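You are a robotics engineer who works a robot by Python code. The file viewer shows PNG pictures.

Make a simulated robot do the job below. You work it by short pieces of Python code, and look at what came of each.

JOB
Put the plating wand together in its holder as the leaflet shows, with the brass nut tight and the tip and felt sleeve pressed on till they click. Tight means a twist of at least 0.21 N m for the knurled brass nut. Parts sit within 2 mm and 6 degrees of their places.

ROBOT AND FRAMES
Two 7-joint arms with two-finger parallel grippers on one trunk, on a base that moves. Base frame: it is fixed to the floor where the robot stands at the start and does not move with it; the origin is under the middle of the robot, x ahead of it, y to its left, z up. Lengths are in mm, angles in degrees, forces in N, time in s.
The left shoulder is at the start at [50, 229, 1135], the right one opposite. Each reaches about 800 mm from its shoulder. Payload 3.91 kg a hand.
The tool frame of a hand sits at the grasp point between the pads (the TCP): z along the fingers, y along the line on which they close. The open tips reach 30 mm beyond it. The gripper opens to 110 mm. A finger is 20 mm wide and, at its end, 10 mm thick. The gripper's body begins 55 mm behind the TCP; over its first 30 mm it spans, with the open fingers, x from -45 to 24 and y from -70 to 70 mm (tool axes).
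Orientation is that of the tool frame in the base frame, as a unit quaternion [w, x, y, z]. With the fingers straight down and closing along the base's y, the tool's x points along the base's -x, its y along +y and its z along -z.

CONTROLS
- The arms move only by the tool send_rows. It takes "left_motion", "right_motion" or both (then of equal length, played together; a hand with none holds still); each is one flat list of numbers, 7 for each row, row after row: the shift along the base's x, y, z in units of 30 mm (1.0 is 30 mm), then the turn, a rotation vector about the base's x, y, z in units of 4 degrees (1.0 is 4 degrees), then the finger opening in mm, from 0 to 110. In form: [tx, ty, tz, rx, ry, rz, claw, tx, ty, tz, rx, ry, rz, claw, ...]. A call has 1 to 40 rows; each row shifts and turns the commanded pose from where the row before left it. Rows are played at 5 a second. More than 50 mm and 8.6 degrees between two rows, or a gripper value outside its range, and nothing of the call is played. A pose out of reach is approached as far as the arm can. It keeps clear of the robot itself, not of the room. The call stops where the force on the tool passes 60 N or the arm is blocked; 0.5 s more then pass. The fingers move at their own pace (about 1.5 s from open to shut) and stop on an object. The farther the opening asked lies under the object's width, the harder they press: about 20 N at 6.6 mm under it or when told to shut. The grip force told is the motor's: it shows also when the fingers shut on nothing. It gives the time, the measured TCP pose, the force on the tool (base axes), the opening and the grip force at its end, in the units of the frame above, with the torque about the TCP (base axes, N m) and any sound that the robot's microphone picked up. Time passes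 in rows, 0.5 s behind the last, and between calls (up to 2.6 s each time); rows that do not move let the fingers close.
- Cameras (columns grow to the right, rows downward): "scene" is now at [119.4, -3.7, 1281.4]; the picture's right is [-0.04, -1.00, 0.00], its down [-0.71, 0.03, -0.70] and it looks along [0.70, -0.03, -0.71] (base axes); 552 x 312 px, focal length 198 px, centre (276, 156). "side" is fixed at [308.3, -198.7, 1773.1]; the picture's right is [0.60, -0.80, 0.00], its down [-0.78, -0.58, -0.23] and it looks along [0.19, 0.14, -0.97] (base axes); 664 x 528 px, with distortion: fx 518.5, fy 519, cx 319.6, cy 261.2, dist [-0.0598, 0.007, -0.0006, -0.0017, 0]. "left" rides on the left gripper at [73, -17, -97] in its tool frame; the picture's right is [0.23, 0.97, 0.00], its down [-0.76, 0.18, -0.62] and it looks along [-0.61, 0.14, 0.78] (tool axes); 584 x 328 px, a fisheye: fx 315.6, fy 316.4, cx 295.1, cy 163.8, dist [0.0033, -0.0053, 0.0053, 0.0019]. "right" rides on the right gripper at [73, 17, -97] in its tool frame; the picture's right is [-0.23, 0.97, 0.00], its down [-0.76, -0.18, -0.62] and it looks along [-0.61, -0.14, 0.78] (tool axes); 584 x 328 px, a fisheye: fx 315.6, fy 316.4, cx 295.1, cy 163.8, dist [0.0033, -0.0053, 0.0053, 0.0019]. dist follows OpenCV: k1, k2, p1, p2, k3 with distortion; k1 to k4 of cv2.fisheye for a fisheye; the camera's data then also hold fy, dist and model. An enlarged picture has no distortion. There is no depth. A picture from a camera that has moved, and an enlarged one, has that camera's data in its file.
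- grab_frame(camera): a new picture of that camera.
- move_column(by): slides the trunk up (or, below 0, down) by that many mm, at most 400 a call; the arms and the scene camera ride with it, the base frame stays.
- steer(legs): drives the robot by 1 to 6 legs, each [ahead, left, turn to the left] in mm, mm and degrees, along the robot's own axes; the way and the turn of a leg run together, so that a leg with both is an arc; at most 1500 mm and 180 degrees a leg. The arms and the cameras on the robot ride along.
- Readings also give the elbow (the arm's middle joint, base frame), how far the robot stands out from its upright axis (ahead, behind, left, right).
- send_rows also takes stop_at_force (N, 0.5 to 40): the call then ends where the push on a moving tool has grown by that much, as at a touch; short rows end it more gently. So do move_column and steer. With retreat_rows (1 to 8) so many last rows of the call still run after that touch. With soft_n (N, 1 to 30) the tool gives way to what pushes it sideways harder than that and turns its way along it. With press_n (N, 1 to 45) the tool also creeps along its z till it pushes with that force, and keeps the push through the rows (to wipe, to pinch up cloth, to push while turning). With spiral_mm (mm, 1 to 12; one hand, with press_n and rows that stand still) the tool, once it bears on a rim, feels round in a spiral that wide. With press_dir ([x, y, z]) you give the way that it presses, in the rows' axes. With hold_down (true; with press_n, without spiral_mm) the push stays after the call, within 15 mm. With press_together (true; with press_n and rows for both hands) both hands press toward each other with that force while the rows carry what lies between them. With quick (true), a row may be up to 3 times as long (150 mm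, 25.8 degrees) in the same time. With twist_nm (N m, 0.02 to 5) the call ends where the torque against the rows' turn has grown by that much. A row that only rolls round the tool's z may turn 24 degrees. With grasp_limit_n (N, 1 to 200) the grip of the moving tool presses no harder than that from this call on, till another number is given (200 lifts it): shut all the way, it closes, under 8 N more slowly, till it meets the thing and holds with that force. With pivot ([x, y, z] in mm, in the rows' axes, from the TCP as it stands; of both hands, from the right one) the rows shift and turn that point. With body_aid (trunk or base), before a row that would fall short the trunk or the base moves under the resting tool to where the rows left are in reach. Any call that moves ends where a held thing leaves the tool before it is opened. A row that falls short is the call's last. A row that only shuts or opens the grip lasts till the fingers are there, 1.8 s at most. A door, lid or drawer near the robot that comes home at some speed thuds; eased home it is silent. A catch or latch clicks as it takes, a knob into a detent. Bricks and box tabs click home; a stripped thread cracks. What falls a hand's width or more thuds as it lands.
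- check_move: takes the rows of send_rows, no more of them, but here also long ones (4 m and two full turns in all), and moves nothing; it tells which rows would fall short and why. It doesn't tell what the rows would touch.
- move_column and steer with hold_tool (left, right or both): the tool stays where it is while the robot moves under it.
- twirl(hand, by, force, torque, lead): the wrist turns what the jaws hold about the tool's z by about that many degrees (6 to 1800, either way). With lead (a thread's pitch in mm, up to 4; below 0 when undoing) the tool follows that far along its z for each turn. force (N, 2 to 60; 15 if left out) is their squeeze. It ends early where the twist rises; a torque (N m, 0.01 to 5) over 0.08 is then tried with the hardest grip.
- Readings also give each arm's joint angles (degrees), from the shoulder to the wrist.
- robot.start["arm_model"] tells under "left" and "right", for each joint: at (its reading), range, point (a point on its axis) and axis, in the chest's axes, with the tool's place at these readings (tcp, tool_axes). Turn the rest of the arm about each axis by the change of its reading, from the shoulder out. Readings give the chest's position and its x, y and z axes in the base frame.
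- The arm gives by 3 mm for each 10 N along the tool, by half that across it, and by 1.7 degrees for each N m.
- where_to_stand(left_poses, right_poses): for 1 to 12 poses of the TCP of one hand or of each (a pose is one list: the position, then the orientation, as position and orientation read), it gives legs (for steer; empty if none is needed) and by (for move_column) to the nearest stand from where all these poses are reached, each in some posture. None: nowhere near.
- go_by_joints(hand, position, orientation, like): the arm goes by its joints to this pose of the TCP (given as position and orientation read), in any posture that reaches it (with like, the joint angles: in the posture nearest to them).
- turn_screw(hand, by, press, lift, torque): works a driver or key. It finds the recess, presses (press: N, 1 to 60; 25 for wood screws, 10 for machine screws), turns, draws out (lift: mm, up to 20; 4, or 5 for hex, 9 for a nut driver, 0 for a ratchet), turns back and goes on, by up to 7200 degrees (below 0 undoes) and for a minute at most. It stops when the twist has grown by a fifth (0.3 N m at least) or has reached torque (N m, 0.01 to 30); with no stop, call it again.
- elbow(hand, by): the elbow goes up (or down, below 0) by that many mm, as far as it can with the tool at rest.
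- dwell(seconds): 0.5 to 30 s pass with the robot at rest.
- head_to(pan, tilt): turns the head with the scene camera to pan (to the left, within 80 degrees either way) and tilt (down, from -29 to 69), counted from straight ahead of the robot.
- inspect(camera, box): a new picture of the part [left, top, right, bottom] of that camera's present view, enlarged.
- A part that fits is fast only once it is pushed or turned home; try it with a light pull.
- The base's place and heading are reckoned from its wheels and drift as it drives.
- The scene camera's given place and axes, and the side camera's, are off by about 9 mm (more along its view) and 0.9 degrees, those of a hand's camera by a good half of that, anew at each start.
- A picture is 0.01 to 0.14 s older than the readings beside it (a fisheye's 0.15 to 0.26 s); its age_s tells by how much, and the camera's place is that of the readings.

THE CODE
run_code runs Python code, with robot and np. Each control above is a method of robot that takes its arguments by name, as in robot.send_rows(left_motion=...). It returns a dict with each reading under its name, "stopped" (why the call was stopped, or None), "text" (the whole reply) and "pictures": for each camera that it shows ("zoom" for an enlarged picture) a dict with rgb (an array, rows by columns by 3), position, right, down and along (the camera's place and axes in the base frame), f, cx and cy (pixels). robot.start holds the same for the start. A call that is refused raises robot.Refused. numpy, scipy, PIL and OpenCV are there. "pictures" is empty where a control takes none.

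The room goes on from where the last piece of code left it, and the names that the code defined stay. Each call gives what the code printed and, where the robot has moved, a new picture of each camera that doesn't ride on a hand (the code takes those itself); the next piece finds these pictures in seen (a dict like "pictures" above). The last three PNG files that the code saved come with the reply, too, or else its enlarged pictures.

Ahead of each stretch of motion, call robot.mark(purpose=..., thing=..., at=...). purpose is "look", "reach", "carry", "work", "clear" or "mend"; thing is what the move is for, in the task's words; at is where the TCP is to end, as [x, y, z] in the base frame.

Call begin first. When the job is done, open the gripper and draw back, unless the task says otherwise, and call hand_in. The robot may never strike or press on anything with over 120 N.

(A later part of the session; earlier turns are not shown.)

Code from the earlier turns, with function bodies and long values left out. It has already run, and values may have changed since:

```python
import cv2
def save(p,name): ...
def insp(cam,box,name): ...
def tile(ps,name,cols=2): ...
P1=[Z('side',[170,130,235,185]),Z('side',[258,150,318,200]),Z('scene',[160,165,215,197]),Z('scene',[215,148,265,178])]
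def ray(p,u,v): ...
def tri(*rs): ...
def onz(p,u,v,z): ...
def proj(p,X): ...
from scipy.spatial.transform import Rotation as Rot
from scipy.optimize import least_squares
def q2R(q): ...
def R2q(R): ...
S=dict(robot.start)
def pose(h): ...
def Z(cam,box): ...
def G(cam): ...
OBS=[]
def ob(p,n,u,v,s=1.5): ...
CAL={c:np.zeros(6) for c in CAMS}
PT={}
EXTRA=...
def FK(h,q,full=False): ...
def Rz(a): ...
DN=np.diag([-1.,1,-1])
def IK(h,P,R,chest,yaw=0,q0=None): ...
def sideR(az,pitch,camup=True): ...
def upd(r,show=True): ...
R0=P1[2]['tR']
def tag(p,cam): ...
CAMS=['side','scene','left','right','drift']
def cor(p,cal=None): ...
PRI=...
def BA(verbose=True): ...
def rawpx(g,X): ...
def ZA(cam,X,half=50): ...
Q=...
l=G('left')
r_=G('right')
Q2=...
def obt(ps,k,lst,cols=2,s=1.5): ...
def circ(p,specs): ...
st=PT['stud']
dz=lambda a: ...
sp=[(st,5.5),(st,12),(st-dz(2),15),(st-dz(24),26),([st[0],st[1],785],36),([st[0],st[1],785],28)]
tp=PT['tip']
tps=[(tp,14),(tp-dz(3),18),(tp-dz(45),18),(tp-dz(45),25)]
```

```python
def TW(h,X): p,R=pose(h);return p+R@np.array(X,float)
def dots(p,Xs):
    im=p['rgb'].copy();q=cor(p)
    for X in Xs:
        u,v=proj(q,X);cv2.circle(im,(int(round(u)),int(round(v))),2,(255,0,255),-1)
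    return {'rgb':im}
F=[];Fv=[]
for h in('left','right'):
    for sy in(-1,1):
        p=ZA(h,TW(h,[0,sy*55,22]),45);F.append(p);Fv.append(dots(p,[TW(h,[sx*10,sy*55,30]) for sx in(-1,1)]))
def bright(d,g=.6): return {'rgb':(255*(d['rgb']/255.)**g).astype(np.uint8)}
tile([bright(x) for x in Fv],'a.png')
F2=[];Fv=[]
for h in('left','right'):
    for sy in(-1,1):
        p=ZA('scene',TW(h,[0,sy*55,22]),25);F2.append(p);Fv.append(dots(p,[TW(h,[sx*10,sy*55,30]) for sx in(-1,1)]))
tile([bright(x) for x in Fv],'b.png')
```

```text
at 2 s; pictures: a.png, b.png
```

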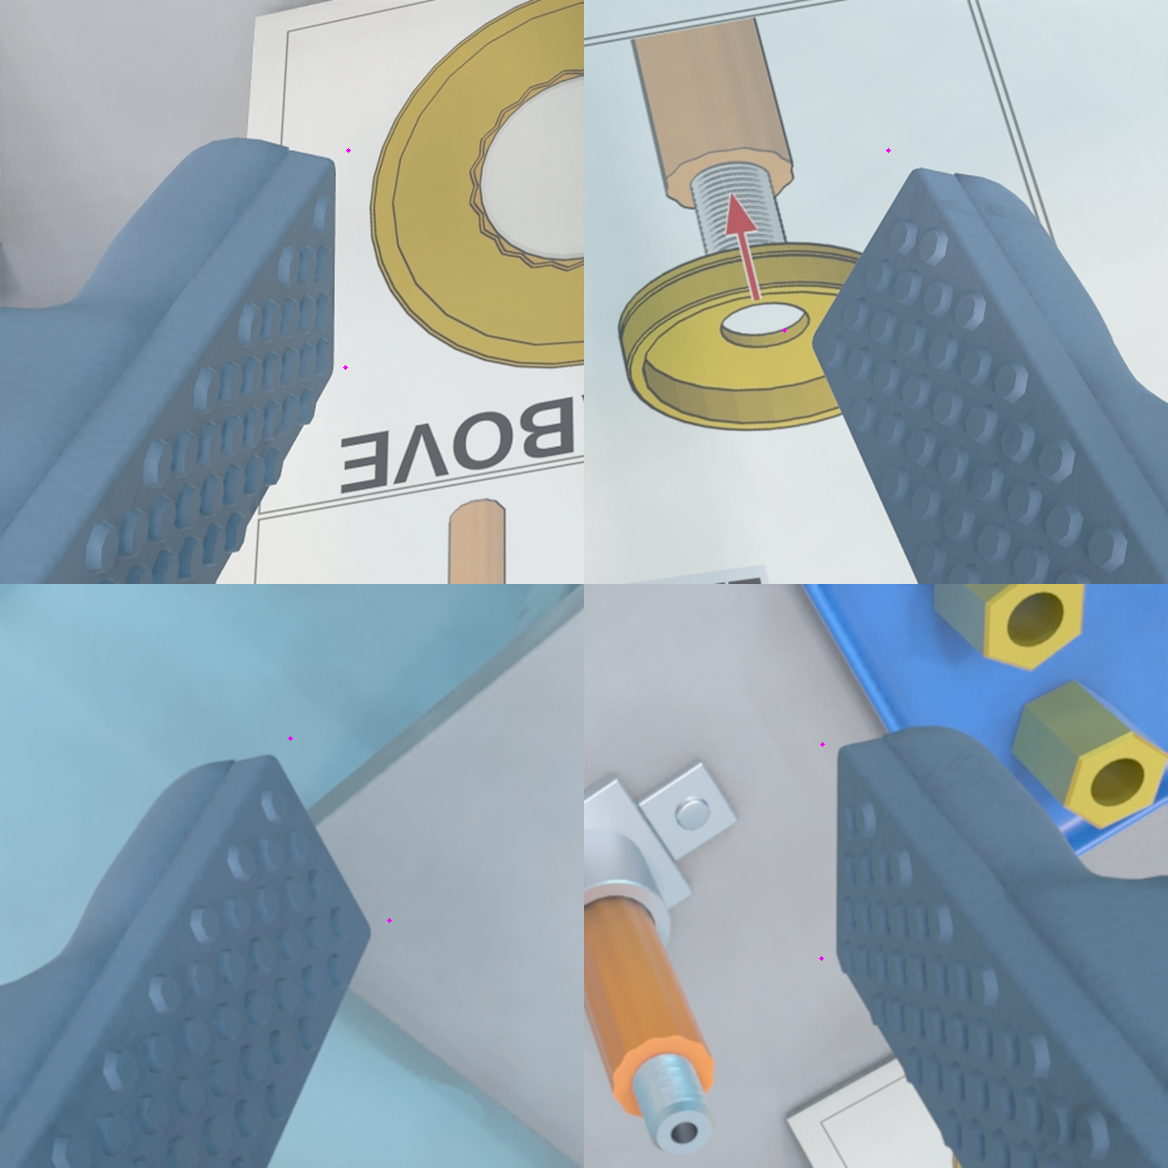

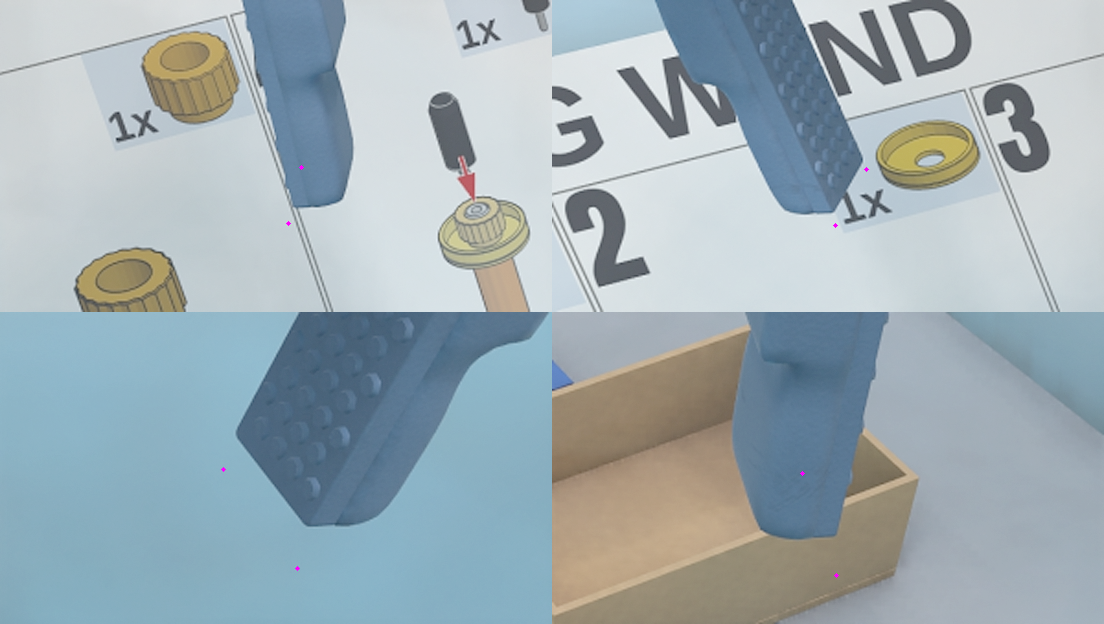

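```python
obt(F,0,[('L_a',335,159),('L_b',333,374)],s=2);obt(F,1,[('L_c',917,167),('L_d',812,342)],s=2)
obt(F,2,[('R_a',273,754),('R_b',371,934)],s=2);obt(F,3,[('R_c',838,747),('R_d',837,962)],s=2)
obt(F2,0,[('L_a',293,207)],s=2);obt(F2,1,[('L_c',833,212),('L_d',863,158)],s=2)
obt(F2,2,[('R_a',307,526),('R_b',236,432)],s=3);obt(F2,3,[('R_c',837,535)],s=3)
for h in'LR':
    for n,x,y in[('a',10,-56),('b',-10,-56),('c',10,56),('d',-10,56)]: PT[h+'_'+n]=np.array([x,y,30.])
def fingcon(P,C):
    r=[];w,g,z=P['L_c']
    for h in'LR':
        for n,x,y in[('a',1,-1),('b',-1,-1),('c',1,1),('d',-1,1)]:
            r+=list((P[h+'_'+n]-[x*w,y*g,z])/.15)
    return r+[(w-10)/.5,(g-55.7)/.7,(z-30)/.5]
EXTRA.append(fingcon)
BA()
CMD={h:list(pose(h)) for h in('left','right')};GR={'left':110,'right':110}
from scipy.spatial.transform import Slerp
def mkrows(h,wps,R=None,grip=None,step=40,rstep=7.5,nmin=1,start=None,blend=40,ease=True):
    p0,R0=start or CMD[h];R=R0 if R is None else R
    pts=[np.array(p0,float)]+[np.array(w,float) for w in wps]
    dense=[pts[0]]
    for i in range(1,len(pts)-1):
        a,b,c=pts[i-1:i+2];la=np.linalg.norm(a-b);lc=np.linalg.norm(c-b)
        A=b+(a-b)*min(blend/la,.5);Cc=b+(c-b)*min(blend/lc,.5)
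        dense+=[(1-t)**2*A+2*t*(1-t)*b+t*t*Cc for t in np.linspace(0,1,12)]
    dense=np.array(dense+[pts[-1]]);s=np.concatenate([[0],np.cumsum(np.linalg.norm(np.diff(dense,axis=0),axis=1))])
    rv=Rot.from_matrix(R@R0.T).as_rotvec(degrees=True);k=1.3 if ease else 1
    n=max(nmin,int(np.ceil(k*s[-1]/step)),int(np.ceil(k*np.linalg.norm(rv)/rstep)))
    t=np.linspace(0,1,n+1)
    if ease: t=.5*t+.5*(1-np.cos(np.pi*t))/2
    P=np.stack([np.interp(t*s[-1],s,dense[:,j]) for j in range(3)],1)
    g=GR[h] if grip is None else grip;rows=[]
    for i in range(n): rows+=list((P[i+1]-P[i])/30)+list(rv*(t[i+1]-t[i])/4)+[g]
    return [float(x) for x in rows]
def brief(r,h):
    p,R=pose(h)
    print('t',r.get('clock'),'stopped',r['stopped'],'\n',h,p,'z',R[:,2].round(4).tolist(),'yaw',round(np.degrees(np.arctan2(-R[1,0],-R[0,0])),1),'F',r[h+'_force'],'T',r[h+'_wrist_torque'],'w',r[h+'_gripper_width'],'gf',r[h+'_grasp_force'],'\n q',r[h+'_joint angles'],'el',r[h+'_elbow'],'chest',r['chest position'])
    for k,v in r.items():
        if k not in robot.start: print('  ',k,':',v)
def go(h,wps,R=None,grip=None,hold=0,kw={},**k):
    rows=mkrows(h,wps,R,grip,**k);g=rows[-1];rows+=[0,0,0,0,0,0,g]*hold
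    r=upd(robot.send_rows(**{h+'_motion':rows},**kw),False);GR[h]=g
    if r['stopped'] or 'press_n' in kw or 'soft_n' in kw: CMD[h]=list(pose(h))
    else: CMD[h]=[np.array(wps[-1],float),CMD[h][1] if R is None else R]
    brief(r,h);return r
def chk(h,wps,R=None,**k): print(robot.check_move(**{h+'_motion':mkrows(h,wps,R,**k)})['text'])
RL=Rz(10)@DN
d=PT['dish'];chk('left',[[d[0],d[1],900],[d[0],d[1],783],[d[0],d[1],950],[652,-271,950],[652,-271,895]],RL)
```

```text
side [-2.34 -4.73  3.09  0.22  0.12 -0.21] [3.93 3.33 2.26 0.17 0.23 0.11]
scene [-4.43  5.02 -5.78  0.05  0.02  1.35] [0.84 0.79 0.66 0.11 0.1  0.06]
left [-1.24 -5.09  6.42  0.12 -0.21 -0.14] [0.46 0.38 0.78 0.11 0.17 0.09]
right [-0.64  3.35  0.69  0.12 -0.47 -0.16] [0.36 0.34 0.76 0.08 0.11 0.08]
drift [-2.6  -1.95  0.39 -0.01 -0.01  0.05] [0.77 1.02 0.42 0.03 0.03 0.08]
L_a [  9.8  -55.74  29.87] [0.16 0.24 0.51]
L_b [ -9.74 -55.75  29.86] [0.16 0.26 0.51]
L_c [ 9.77 55.74 29.84] [0.11 0.22 0.49]
L_d [-9.76 55.76 29.84] [0.16 0.25 0.51]
R_a [  9.73 -55.71  29.84] [0.16 0.26 0.51]
R_b [ -9.78 -55.78  29.81] [0.16 0.26 0.51]
R_c [ 9.81 55.73 29.84] [0.16 0.25 0.51]
R_d [-9.78 55.75 29.83] [0.16 0.26 0.51]
dish [605.55 113.63 757.07] [1.3  1.01 2.23]
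h1 [666.7  -23.4  790.15] [1.2  0.69 1.65]
h2 [674.07 -79.34 790.14] [1.21 0.59 1.67]
h3 [ 682.1  -135.11  790.16] [1.23 0.59 1.67]
h4 [610.66 -30.89 790.13] [1.01 0.65 1.67]
h5 [618.33 -86.96 790.2 ] [1.03 0.58 1.67]
h6 [ 625.93 -142.75  790.1 ] [1.05 0.57 1.67]
nut [525.75 240.15 767.06] [1.05 1.49 2.16]
s1 [ 650.03 -235.62  752.23] [1.18 0.65 1.93]
s2 [ 658.5  -307.91  752.23] [1.29 0.84 1.94]
s3 [ 625.71 -380.2   752.49] [1.18 1.02 1.96]
s4 [ 632.03 -432.57  752.45] [1.26 1.22 1.97]
sl [526.33 315.08 782.88] [1.37 2.06 2.81]
stud [ 653.13 -271.24  887.68] [0.86 0.57 1.24]
tip [ 629.42 -406.46  816.47] [1.32 1.15 2.01]
rms 0.5720066110944325 [(7, 'right', 'nut', array([-0.9,  2.4])), (15, 'left', 's1', array([-2.2, -1.4]))]
every row is in reach
at 2 s; pictures: scene, side
```

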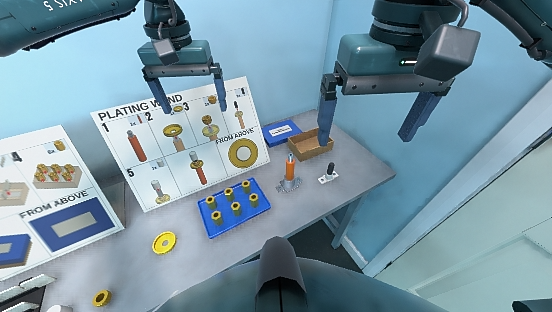

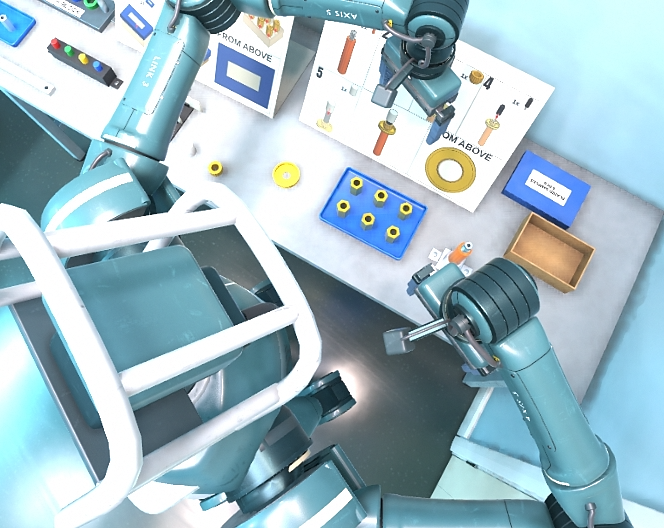

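```python
robot.mark(purpose='reach',thing='yellow drip dish',at=[605.5,113.6,779])
r=go('left',[[d[0],d[1],930],[d[0],d[1],815]],RL,grip=76,blend=90)
Q3=[ZA('left',PT['dish'],75),G('left')]
tile([circ(Q3[0],[(PT['dish'],56),(PT['dish'],50),(PT['dish']-dz(9),56),(PT['dish']-dz(7),16.5)]),Q3[1]],'a.png')
```

```text
t 4.9 stopped None 
 left [606.9 113.8 814.1] z [-0.002, -0.0002, -1.0] yaw 10.0 F [0.4, -0.6, 1.4] T [-0.05, -0.02, 0.01] w 76.3 gf 0.0 
 q [82.0, 70.9, -108.7, 124.1, -107.6, 70.1, -94.4] el [520.7, 380.4, 1113.8] chest [194.8, -53.8, 1135.4]
   left joints allow a turn about the tool's z of : [80.0, -270.0]
at 5 s; pictures: scene, side, a.png
```

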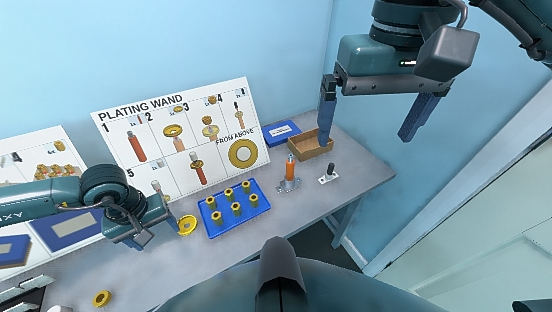

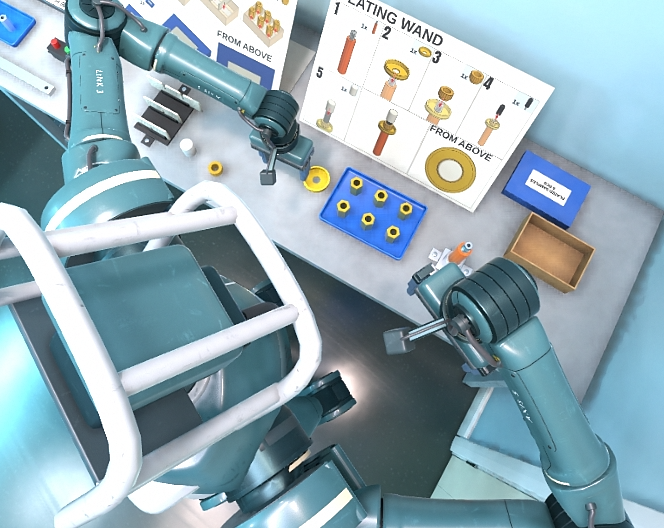

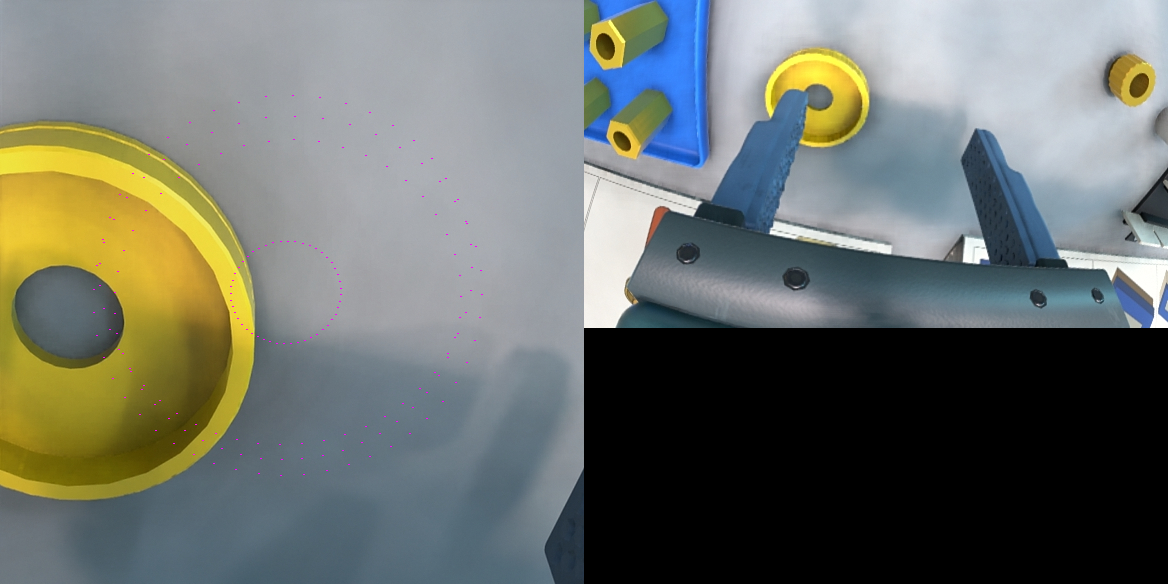

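```python
g=G('side')
Q3=[Z('left',[160,20,310,170]),Z('side',[285,155,345,203]),Z('scene',[160,208,220,242]),ZA('left',PT['nut'],40),Z('left',[0,10,150,170]),G('left')]
tile(Q3,'a.png')
```

```text
at 5 s; pictures: a.png
```

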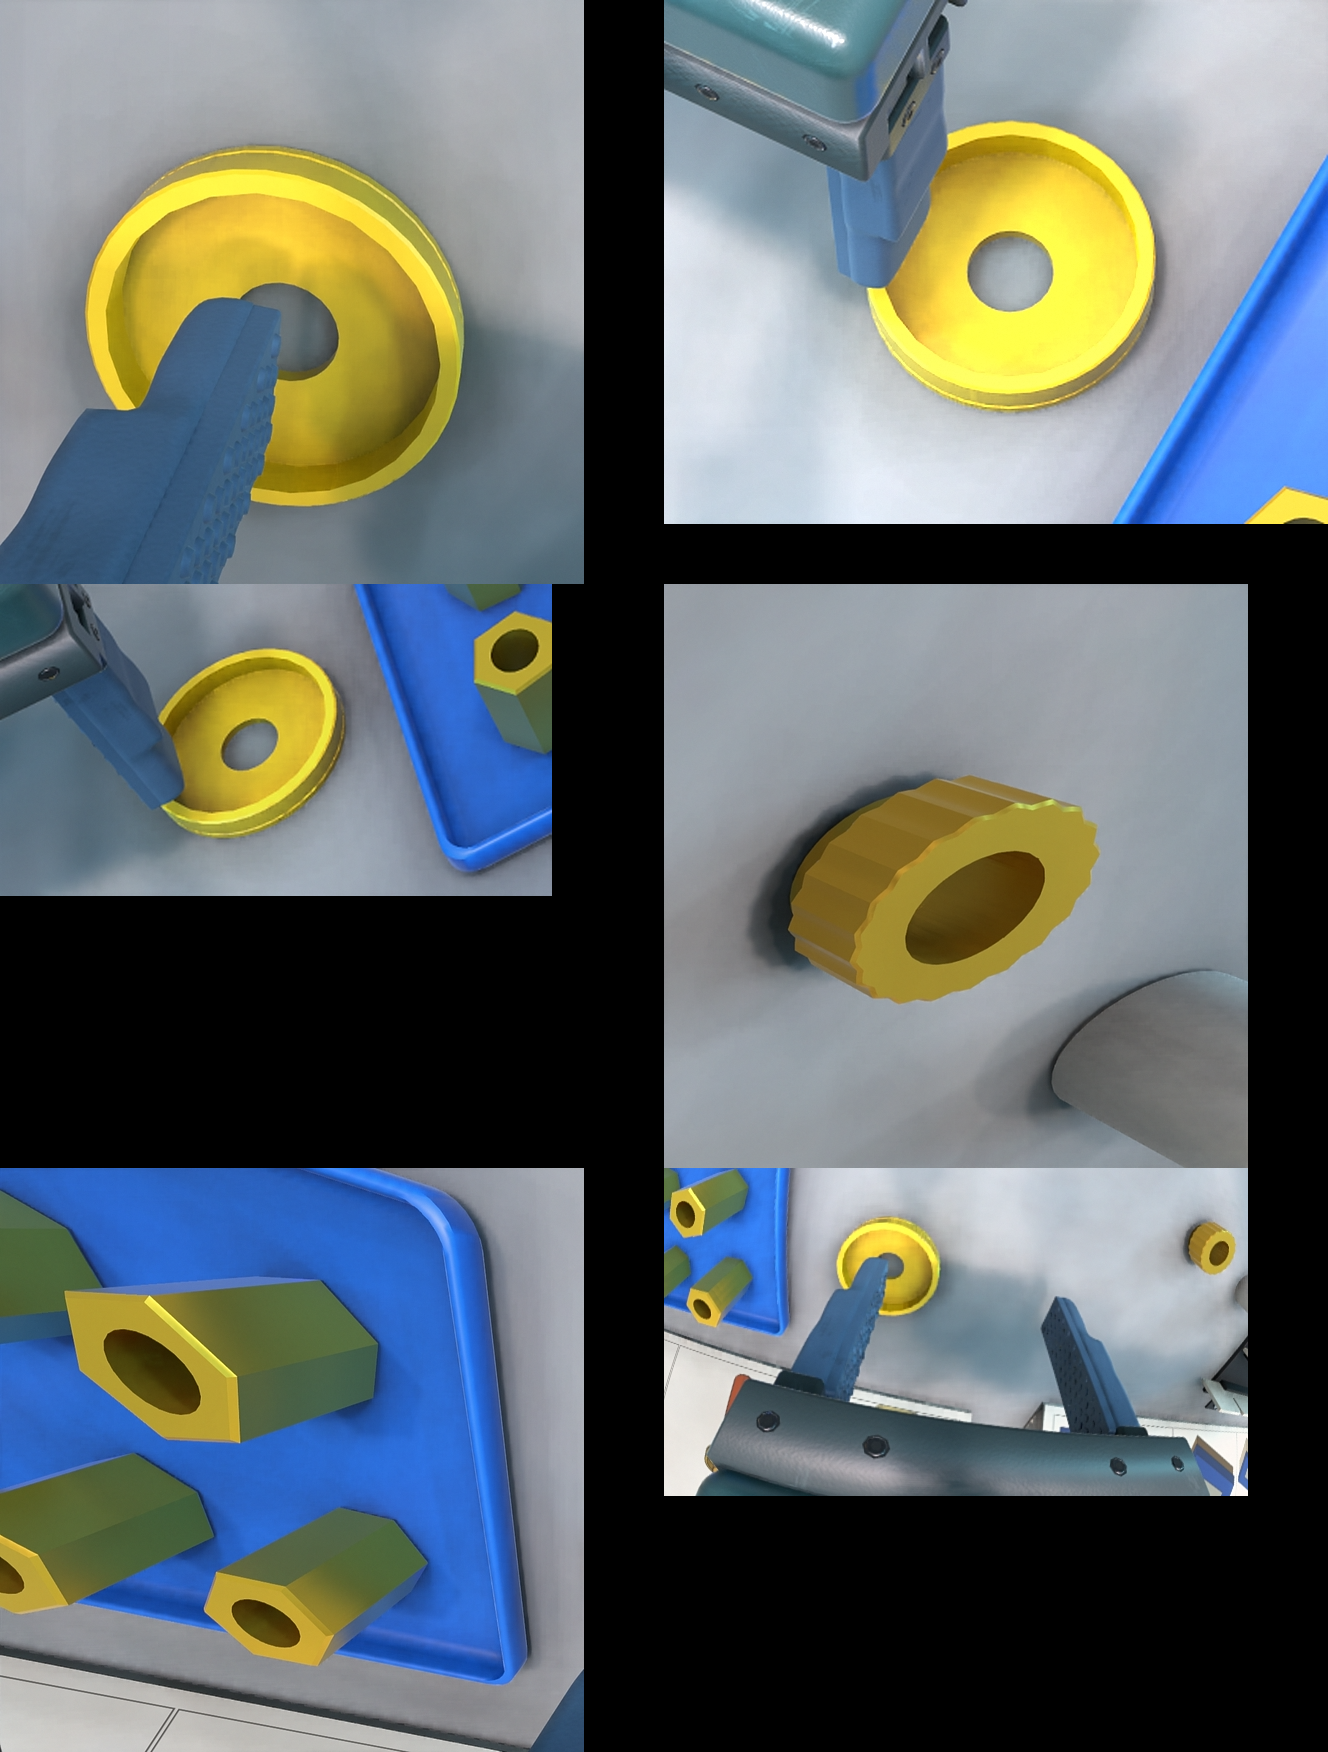

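```python
obt(Q3,3,[('nut',975,908)],s=2);obt(Q3,4,[('h4',152.5,1371.5),('h1',266,1623)],s=2)
obt(Q3,1,[('dh',1010.5,271)]);obt(Q3,2,[('dh',249.5,744.5)]);obt(Q3,0,[('dh',286,331)],s=3)
BA(['dh','dish','nut','stud','h4','s1'])
def fitc(p,uvs,z):
    q=cor(p);X=np.array([onz(q,u,v,z)[:2] for u,v in uvs])
    s=least_squares(lambda c:np.linalg.norm(X-c[:2],axis=1)-c[2],[*X.mean(0),10]);return s.x*[1,1,2],np.abs(s.fun).max().round(2)
zr=PT['dish'][2]
print(fitc(Q3[0],[(87,312),(110,230),(170,182),(250,168),(350,196),(430,270),(457,360),(430,450),(380,490),(300,505)],zr))
c=cor(Q3[1]);print('tray edge',onz(c,1115-664,520,752),onz(c,1327-664,157,752))
```

```text
side [-11.35  -6.39  -0.62   0.38  -0.35  -0.28] [3.71 3.23 1.8  0.17 0.22 0.11]
scene [-3.95  3.65 -6.11 -0.17 -0.06  1.36] [0.79 0.68 0.61 0.08 0.09 0.05]
left [-1.65 -5.24  6.22  0.06  0.   -0.11] [0.36 0.31 0.75 0.08 0.12 0.09]
right [-0.93  3.07  0.29  0.   -0.3  -0.17] [0.34 0.29 0.75 0.06 0.09 0.07]
drift [-1.51 -0.88  1.28 -0.   -0.04 -0.06] [0.65 0.7  0.38 0.03 0.03 0.06]
dh [656.95  70.07 703.59] [1.49 0.57 2.55]
dish [605.22 114.38 757.83] [0.89 0.54 1.59]
h4 [609.58 -30.5  791.82] [0.59 0.38 0.9 ]
nut [525.8  241.29 768.16] [0.41 0.7  0.95]
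s1 [ 649.04 -234.76  752.52] [0.93 0.54 1.21]
stud [ 652.33 -270.63  887.62] [0.75 0.49 0.99]
rms 1.2017541631882402 [(7, 'right', 'nut', array([-0.9,  2.1])), (65, 'scene', 'dish', array([ 0.4, -2.4])), (66, 'scene', 'nut', array([-0.3, -2.1])), (99, 'side', 'dh', array([ 3.2, -5. ])), (100, 'scene', 'dh', array([-0.5, 10.4])), (101, 'left', 'dh', array([-6.2,  3.8]))]
(array([627.36,  74.32,  56.61]), np.float64(0.41))
tray edge [606.7   10.32 752.  ] [692.09  21.58 752.  ]
at 5 s; pictures: none, as the robot has not moved
```

```python
for o in OBS[-3:]: print(o[0]['cam'],o[0]['age_s'],onz(cor(o[0]),o[2],o[3],750.5))
del OBS[-3:];PT.pop('dh');BA(['dish','nut','stud','h4','s1'])
r=upd(robot.dwell(seconds=1),False);brief(r,'left')
Q4=[Z('left',[130,30,290,190]),Z('side',[285,155,345,203]),Z('scene',[160,208,220,242]),G('left')]
tile(Q4,'a.png')
```

```text
side 0.038 [636.53  57.54 750.5 ]
scene 0.023 [634.59  56.37 750.5 ]
left 0.235 [626.78  74.57 750.5 ]
side [-1.93 -4.72  1.79  0.25  0.15 -0.19] [3.89 3.29 1.82 0.17 0.23 0.11]
scene [-4.29  5.09 -5.46  0.08 -0.01  1.4 ] [0.79 0.69 0.61 0.08 0.09 0.05]
left [-1.42 -4.93  6.42  0.18 -0.13 -0.14] [0.36 0.31 0.75 0.08 0.12 0.09]
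right [-0.63  3.14  0.73  0.03 -0.48 -0.17] [0.35 0.29 0.75 0.06 0.09 0.07]
drift [-1.78 -1.83  0.58 -0.01 -0.02 -0.02] [0.66 0.71 0.38 0.03 0.03 0.06]
dish [605.29 113.08 759.06] [0.89 0.54 1.57]
h4 [610.29 -31.06 791.77] [0.6  0.39 0.9 ]
nut [526.01 239.21 769.42] [0.41 0.71 0.95]
s1 [ 649.59 -235.23  753.62] [0.93 0.54 1.21]
stud [ 652.87 -270.92  888.36] [0.76 0.49 0.99]
rms 0.5907653929533587 [(7, 'right', 'nut', array([-0.8,  2.5])), (15, 'left', 's1', array([-2.1, -1.4]))]
t 6.0 stopped None 
 left [607.1 113.8 814.6] z [0.0, 0.0, -1.0] yaw 10.0 F [-0.1, 0.0, 0.2] T [0.01, 0.02, -0.02] w 76.3 gf 0.1 
 q [82.0, 70.9, -108.7, 124.1, -107.6, 70.1, -94.4] el [520.7, 380.4, 1113.8] chest [194.9, -53.7, 1135.4]
   left_mean force : [-0.14, -0.09, -0.19]
   right_mean force : [0.25, 0.28, -0.01]
at 6 s; pictures: scene, side, a.png
```

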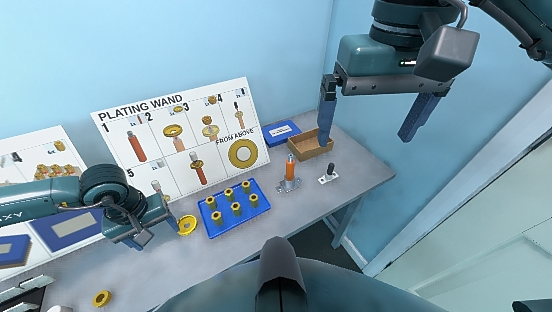

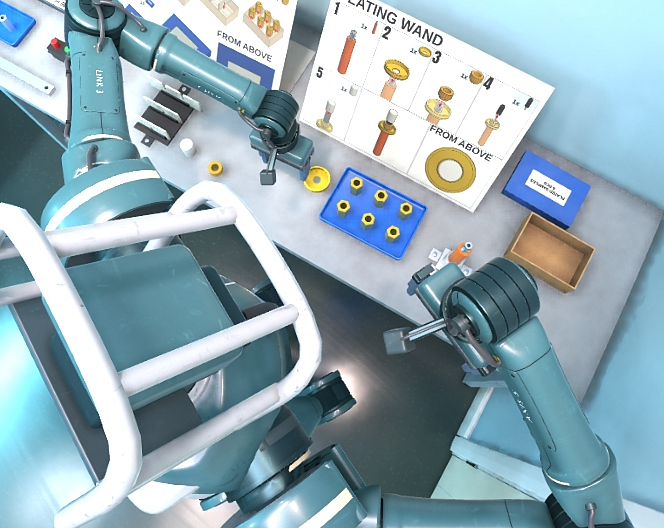

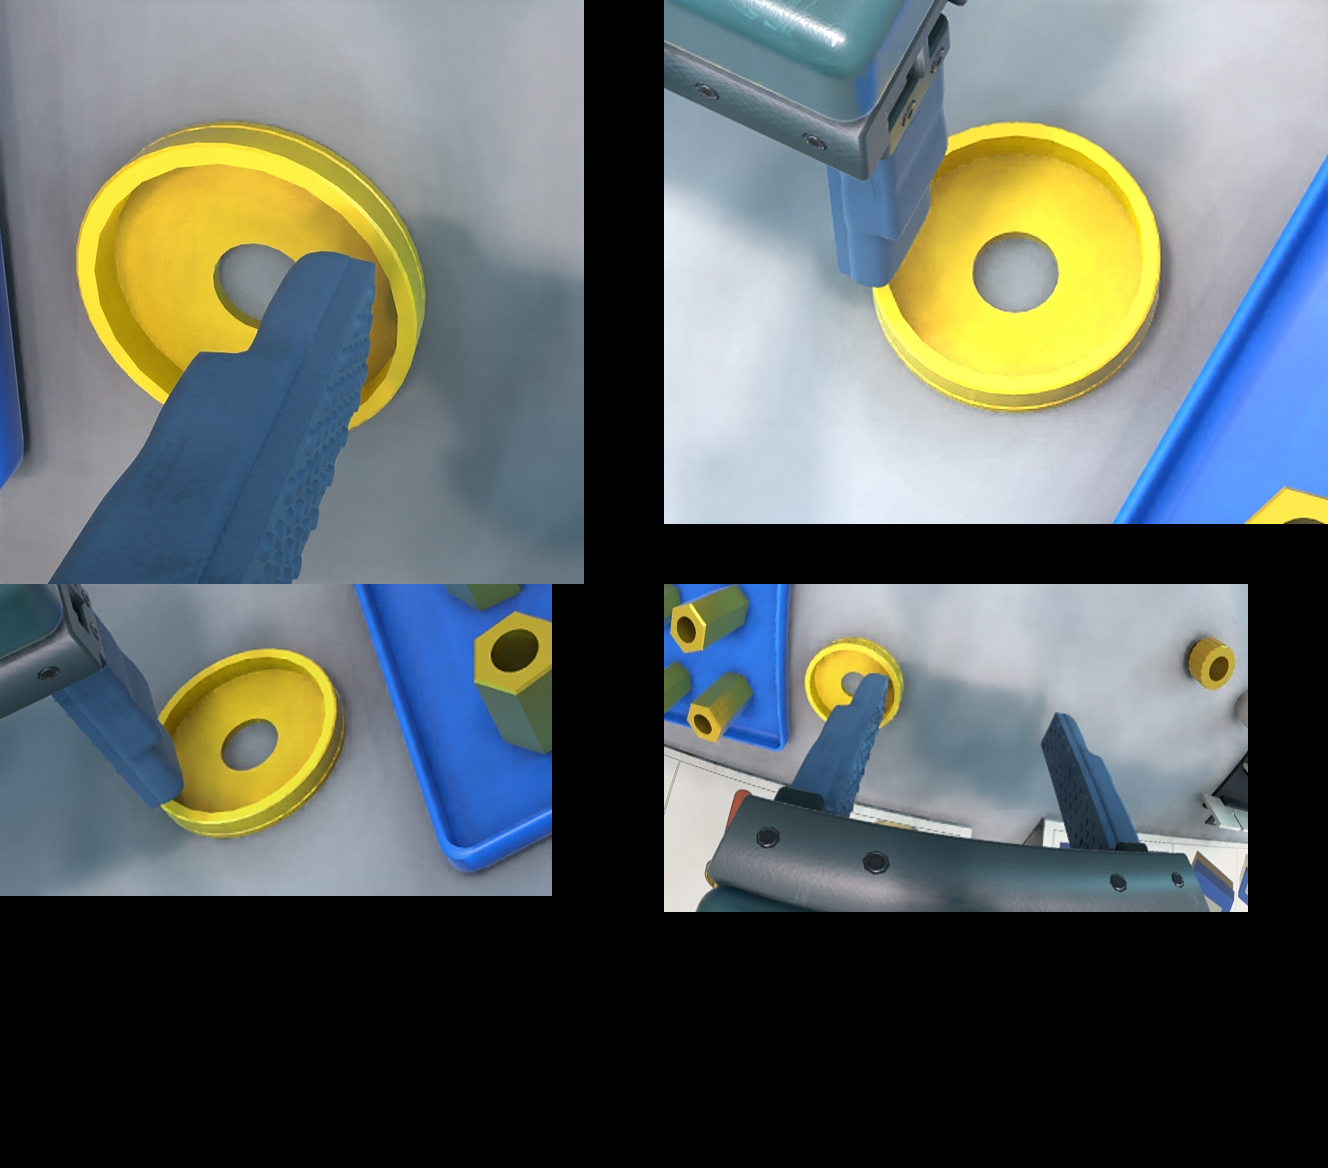

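```python
obt(Q4,1,[('dh',1015.5,272)]);obt(Q4,2,[('dh',249.5,744.5)])
BA(['dh','dish'])
zr=PT['dish'][2]
c,e=fitc(Q4[0],[(77,262),(90,202),(130,160),(200,142),(290,163),(370,222),(416,315),(400,385),(362,425),(160,396),(110,346)],zr);print(c,e)
RL=Rz(70)@DN
robot.mark(purpose='reach',thing='yellow drip dish',at=[float(c[0]),float(c[1]),781])
r=go('left',[[c[0],c[1],803]],RL,grip=72,hold=1)
dc=np.array([c[0],c[1],zr])
Q5=[ZA('left',dc,85),ZA('scene',dc,35),ZA('side',dc,35),G('left')]
sp=[(dc,56),(dc,50),(dc-dz(9),56),(dc-dz(7),16.5)]
tile([circ(p,sp) for p in Q5[:3]]+[Q5[3]],'a.png')
```

```text
side [-1.97 -4.74  1.81  0.25  0.15 -0.19] [3.88 3.29 1.81 0.17 0.23 0.11]
scene [-4.29  5.1  -5.46  0.08 -0.01  1.4 ] [0.79 0.69 0.61 0.08 0.09 0.05]
left [-1.42 -4.93  6.42  0.18 -0.13 -0.14] [0.36 0.31 0.75 0.08 0.12 0.09]
right [-0.63  3.14  0.72  0.03 -0.48 -0.17] [0.35 0.29 0.75 0.06 0.09 0.07]
drift [-1.78 -1.83  0.58 -0.01 -0.02 -0.02] [0.66 0.71 0.38 0.03 0.03 0.06]
dh [636.54  55.59 750.07] [1.98 1.09 3.72]
dish [605.29 113.08 759.06] [0.89 0.54 1.57]
rms 0.5848848113162113 [(7, 'right', 'nut', array([-0.8,  2.5])), (15, 'left', 's1', array([-2.1, -1.4]))]
[635.74  56.1   55.49] 0.71
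t 8.8 stopped None 
 left [636.   56.8 802.3] z [0.0016, 0.0012, -1.0] yaw 70.2 F [1.0, 0.5, 0.1] T [0.01, 0.02, 0.03] w 72.1 gf 0.1 
 q [78.6, 58.1, -104.3, 114.7, -106.3, 71.3, -30.8] el [562.2, 328.6, 1096.5] chest [194.2, -53.7, 1135.7]
   left joints allow a turn about the tool's z of : [140.0, -200.0]
at 9 s; pictures: scene, side, a.png
```

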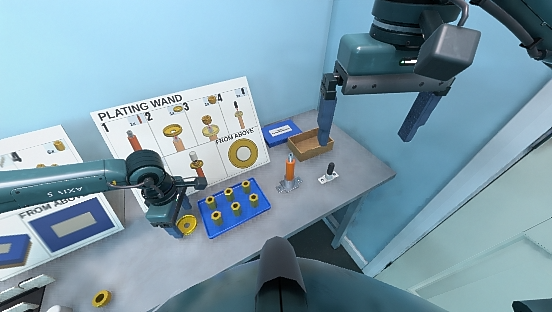

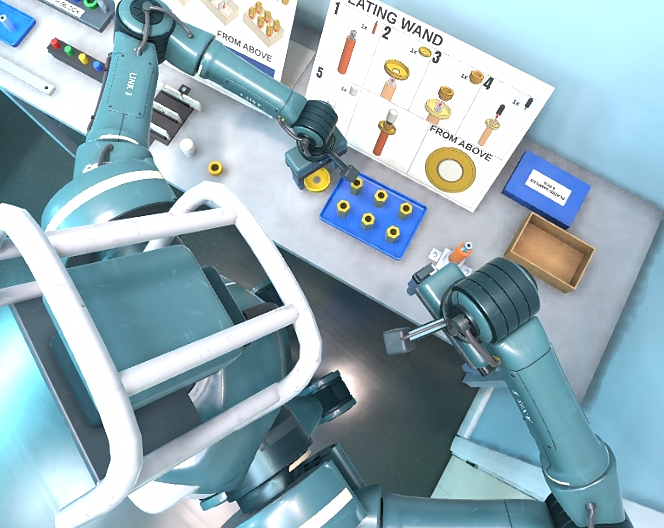

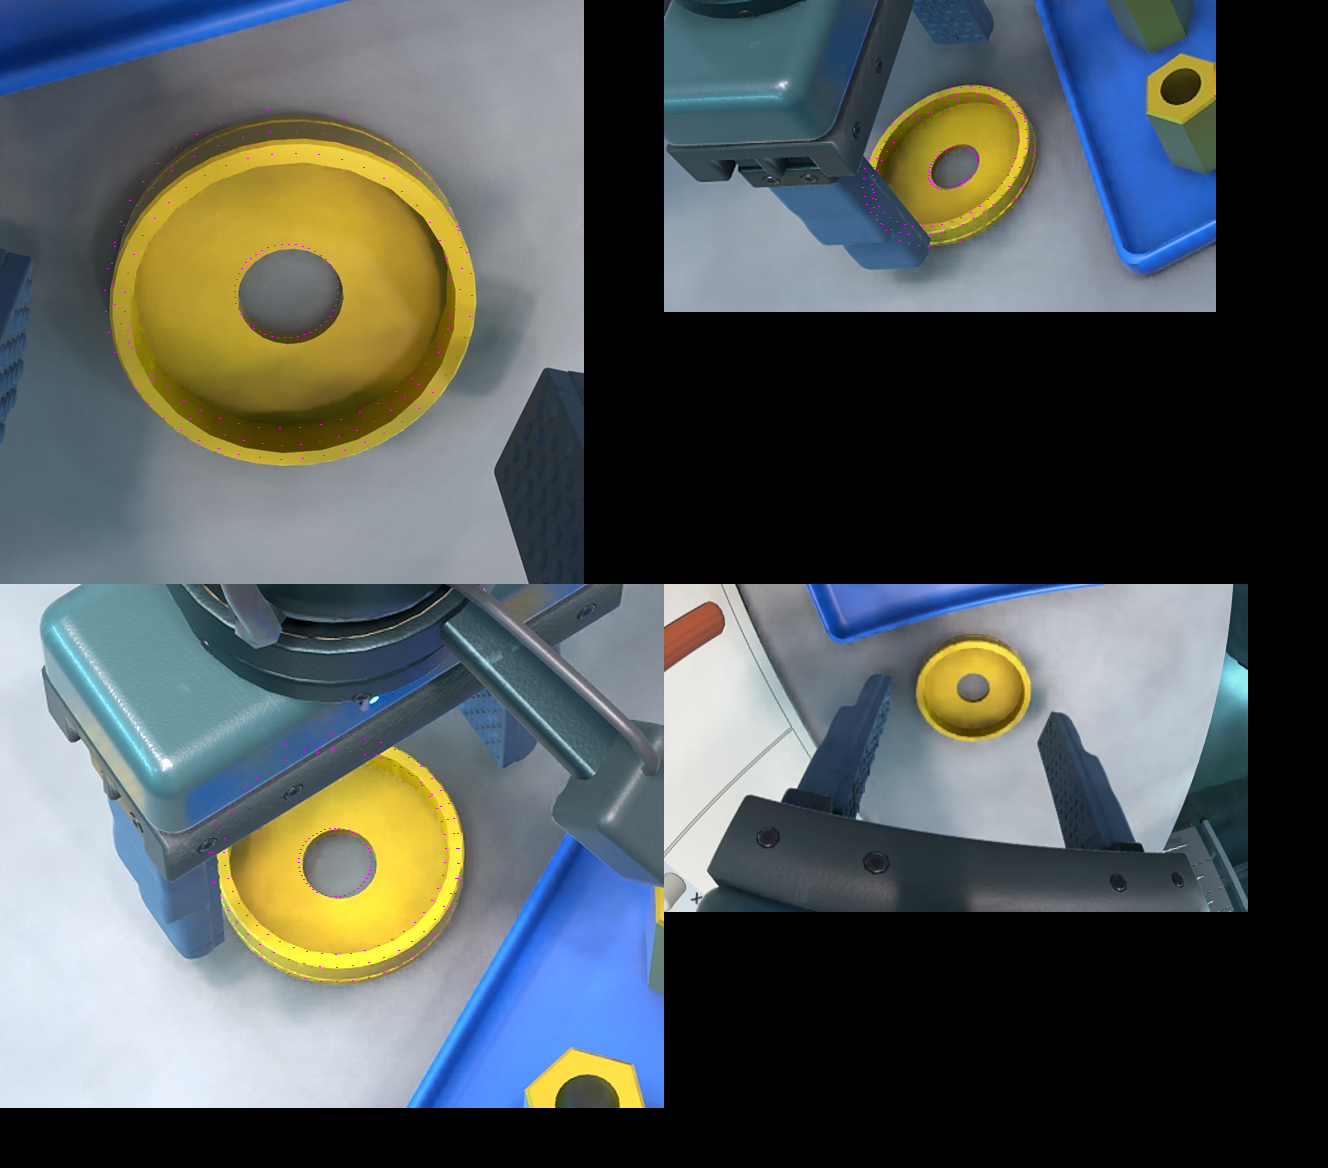

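```python
pts5=[(110,305),(125,235),(180,168),(290,139),(390,166),(455,228),(476,300),(455,378),(390,443),(290,465),(190,441),(130,378)]
pts4=[(77,262),(90,202),(130,160),(200,142),(290,163),(370,222),(416,315),(400,385),(362,425),(160,396),(110,346)]
for z in(758,759,760,761): print(z,fitc(Q5[0],pts5,z),fitc(Q4[0],pts4,z))
c,e=fitc(Q5[0],pts5,759.7)
r=go('left',[[c[0]-.2,c[1]-.4,782]],kw=dict(stop_at_force=4),step=8)
if not r['stopped']:
    r=upd(robot.send_rows(left_motion=[0,0,0,0,0,0,49]),False);GR['left']=49;brief(r,'left')
Q6=[ZA('left',dc,90),ZA('scene',dc,35)]
tile(Q6,'a.png')
```

```text
758 (array([635.31,  58.16,  56.95]), np.float64(0.91)) (array([636.42,  55.93,  55.89]), np.float64(0.72))
759 (array([635.3 ,  57.6 ,  56.53]), np.float64(0.9)) (array([635.78,  56.09,  55.51]), np.float64(0.71))
760 (array([635.28,  57.03,  56.11]), np.float64(0.9)) (array([635.13,  56.25,  55.14]), np.float64(0.71))
761 (array([635.26,  56.47,  55.69]), np.float64(0.89)) (array([634.48,  56.41,  54.76]), np.float64(0.7))
t 10.2 stopped None 
 left [636.3  56.7 781.6] z [0.0016, 0.0011, -1.0] yaw 70.0 F [0.2, 0.5, -0.1] T [0.01, 0.01, 0.01] w 72.1 gf 0.0 
 q [76.2, 57.0, -105.1, 112.8, -108.3, 68.9, -30.9] el [562.8, 324.8, 1086.4] chest [194.1, -53.6, 1135.7]
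   left joints allow a turn about the tool's z of : [140.0, -210.0]
t 11.3 stopped None 
 left [636.2  56.6 781.3] z [-0.0011, 0.0016, -1.0] yaw 70.0 F [-0.4, 0.0, 0.2] T [0.0, -0.01, 0.01] w 54.8 gf 15.7 
 q [76.1, 57.0, -105.1, 112.8, -108.4, 68.9, -30.9] el [562.8, 324.8, 1086.4] chest [194.2, -53.6, 1135.7]
   left_mean force : [-0.31, -0.1, 0.08]
   right_mean force : [-0.06, 0.03, -0.2]
   left joints allow a turn about the tool's z of : [140.0, -210.0]
at 11 s; pictures: scene, side, a.png
```

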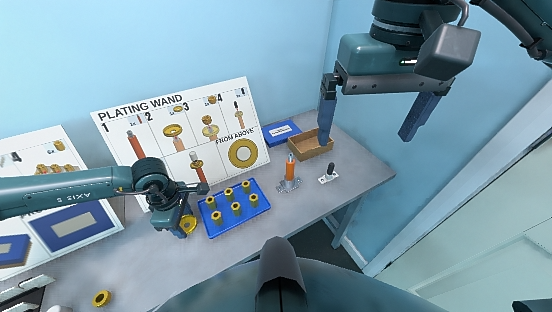

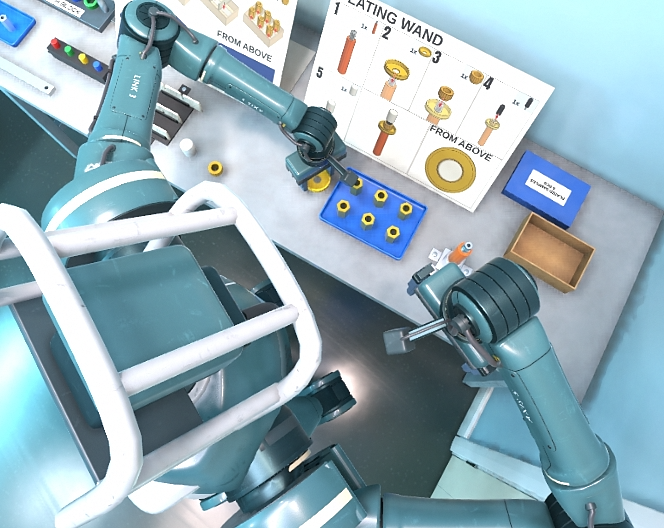

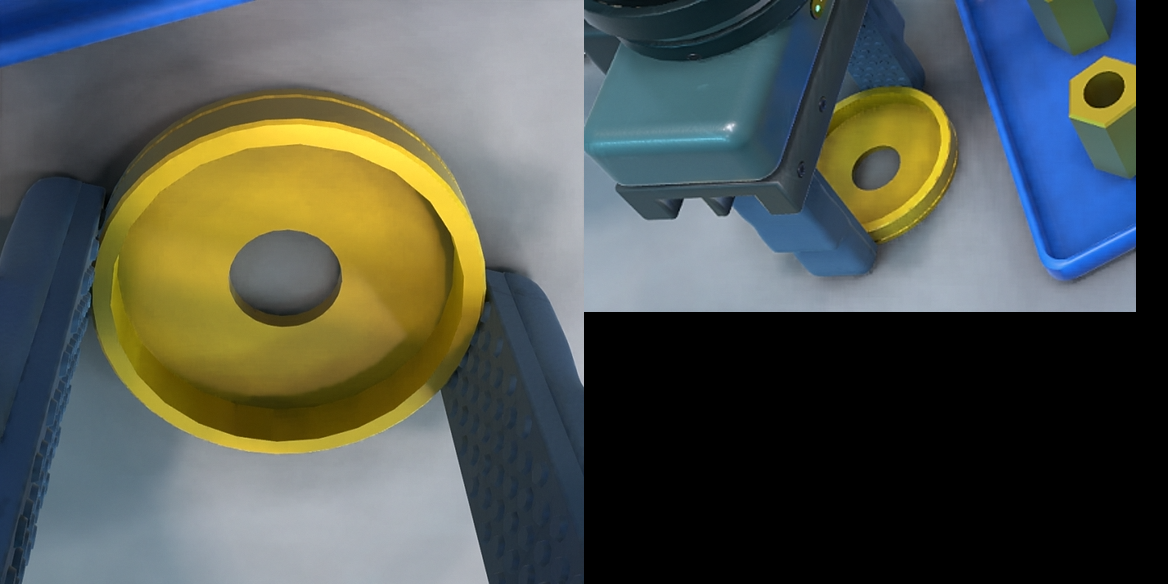

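```python
st=PT['stud']
robot.mark(purpose='carry',thing='yellow drip dish onto the handle stud',at=[float(st[0]),float(st[1]),896])
p0=CMD['left'][0]
wp=[[p0[0],p0[1],900],[645,-190,950],[st[0],st[1],934]]
chk('left',wp,blend=70)
r=go('left',wp,blend=70,hold=1)
Q7=[ZA('left',st+dz(12),70),ZA('scene',st+dz(5),30),ZA('right',st+dz(5),45),ZA('side',st+dz(5),30)]
tile(Q7,'a.png')
```

```text
every row is in reach
t 14.9 stopped None 
 left [ 653.2 -271.2  933. ] z [-0.0011, 0.0016, -1.0] yaw 69.9 F [-0.2, -0.1, 0.0] T [-0.01, -0.04, 0.01] w 54.8 gf 15.9 
 q [90.6, -0.7, -93.3, 64.1, -88.1, 87.4, -26.3] el [600.4, 22.1, 1135.7] chest [194.2, -53.5, 1135.8]
   left joints allow a turn about the tool's z of : [140.0, -200.0]
at 15 s; pictures: scene, side, a.png
```

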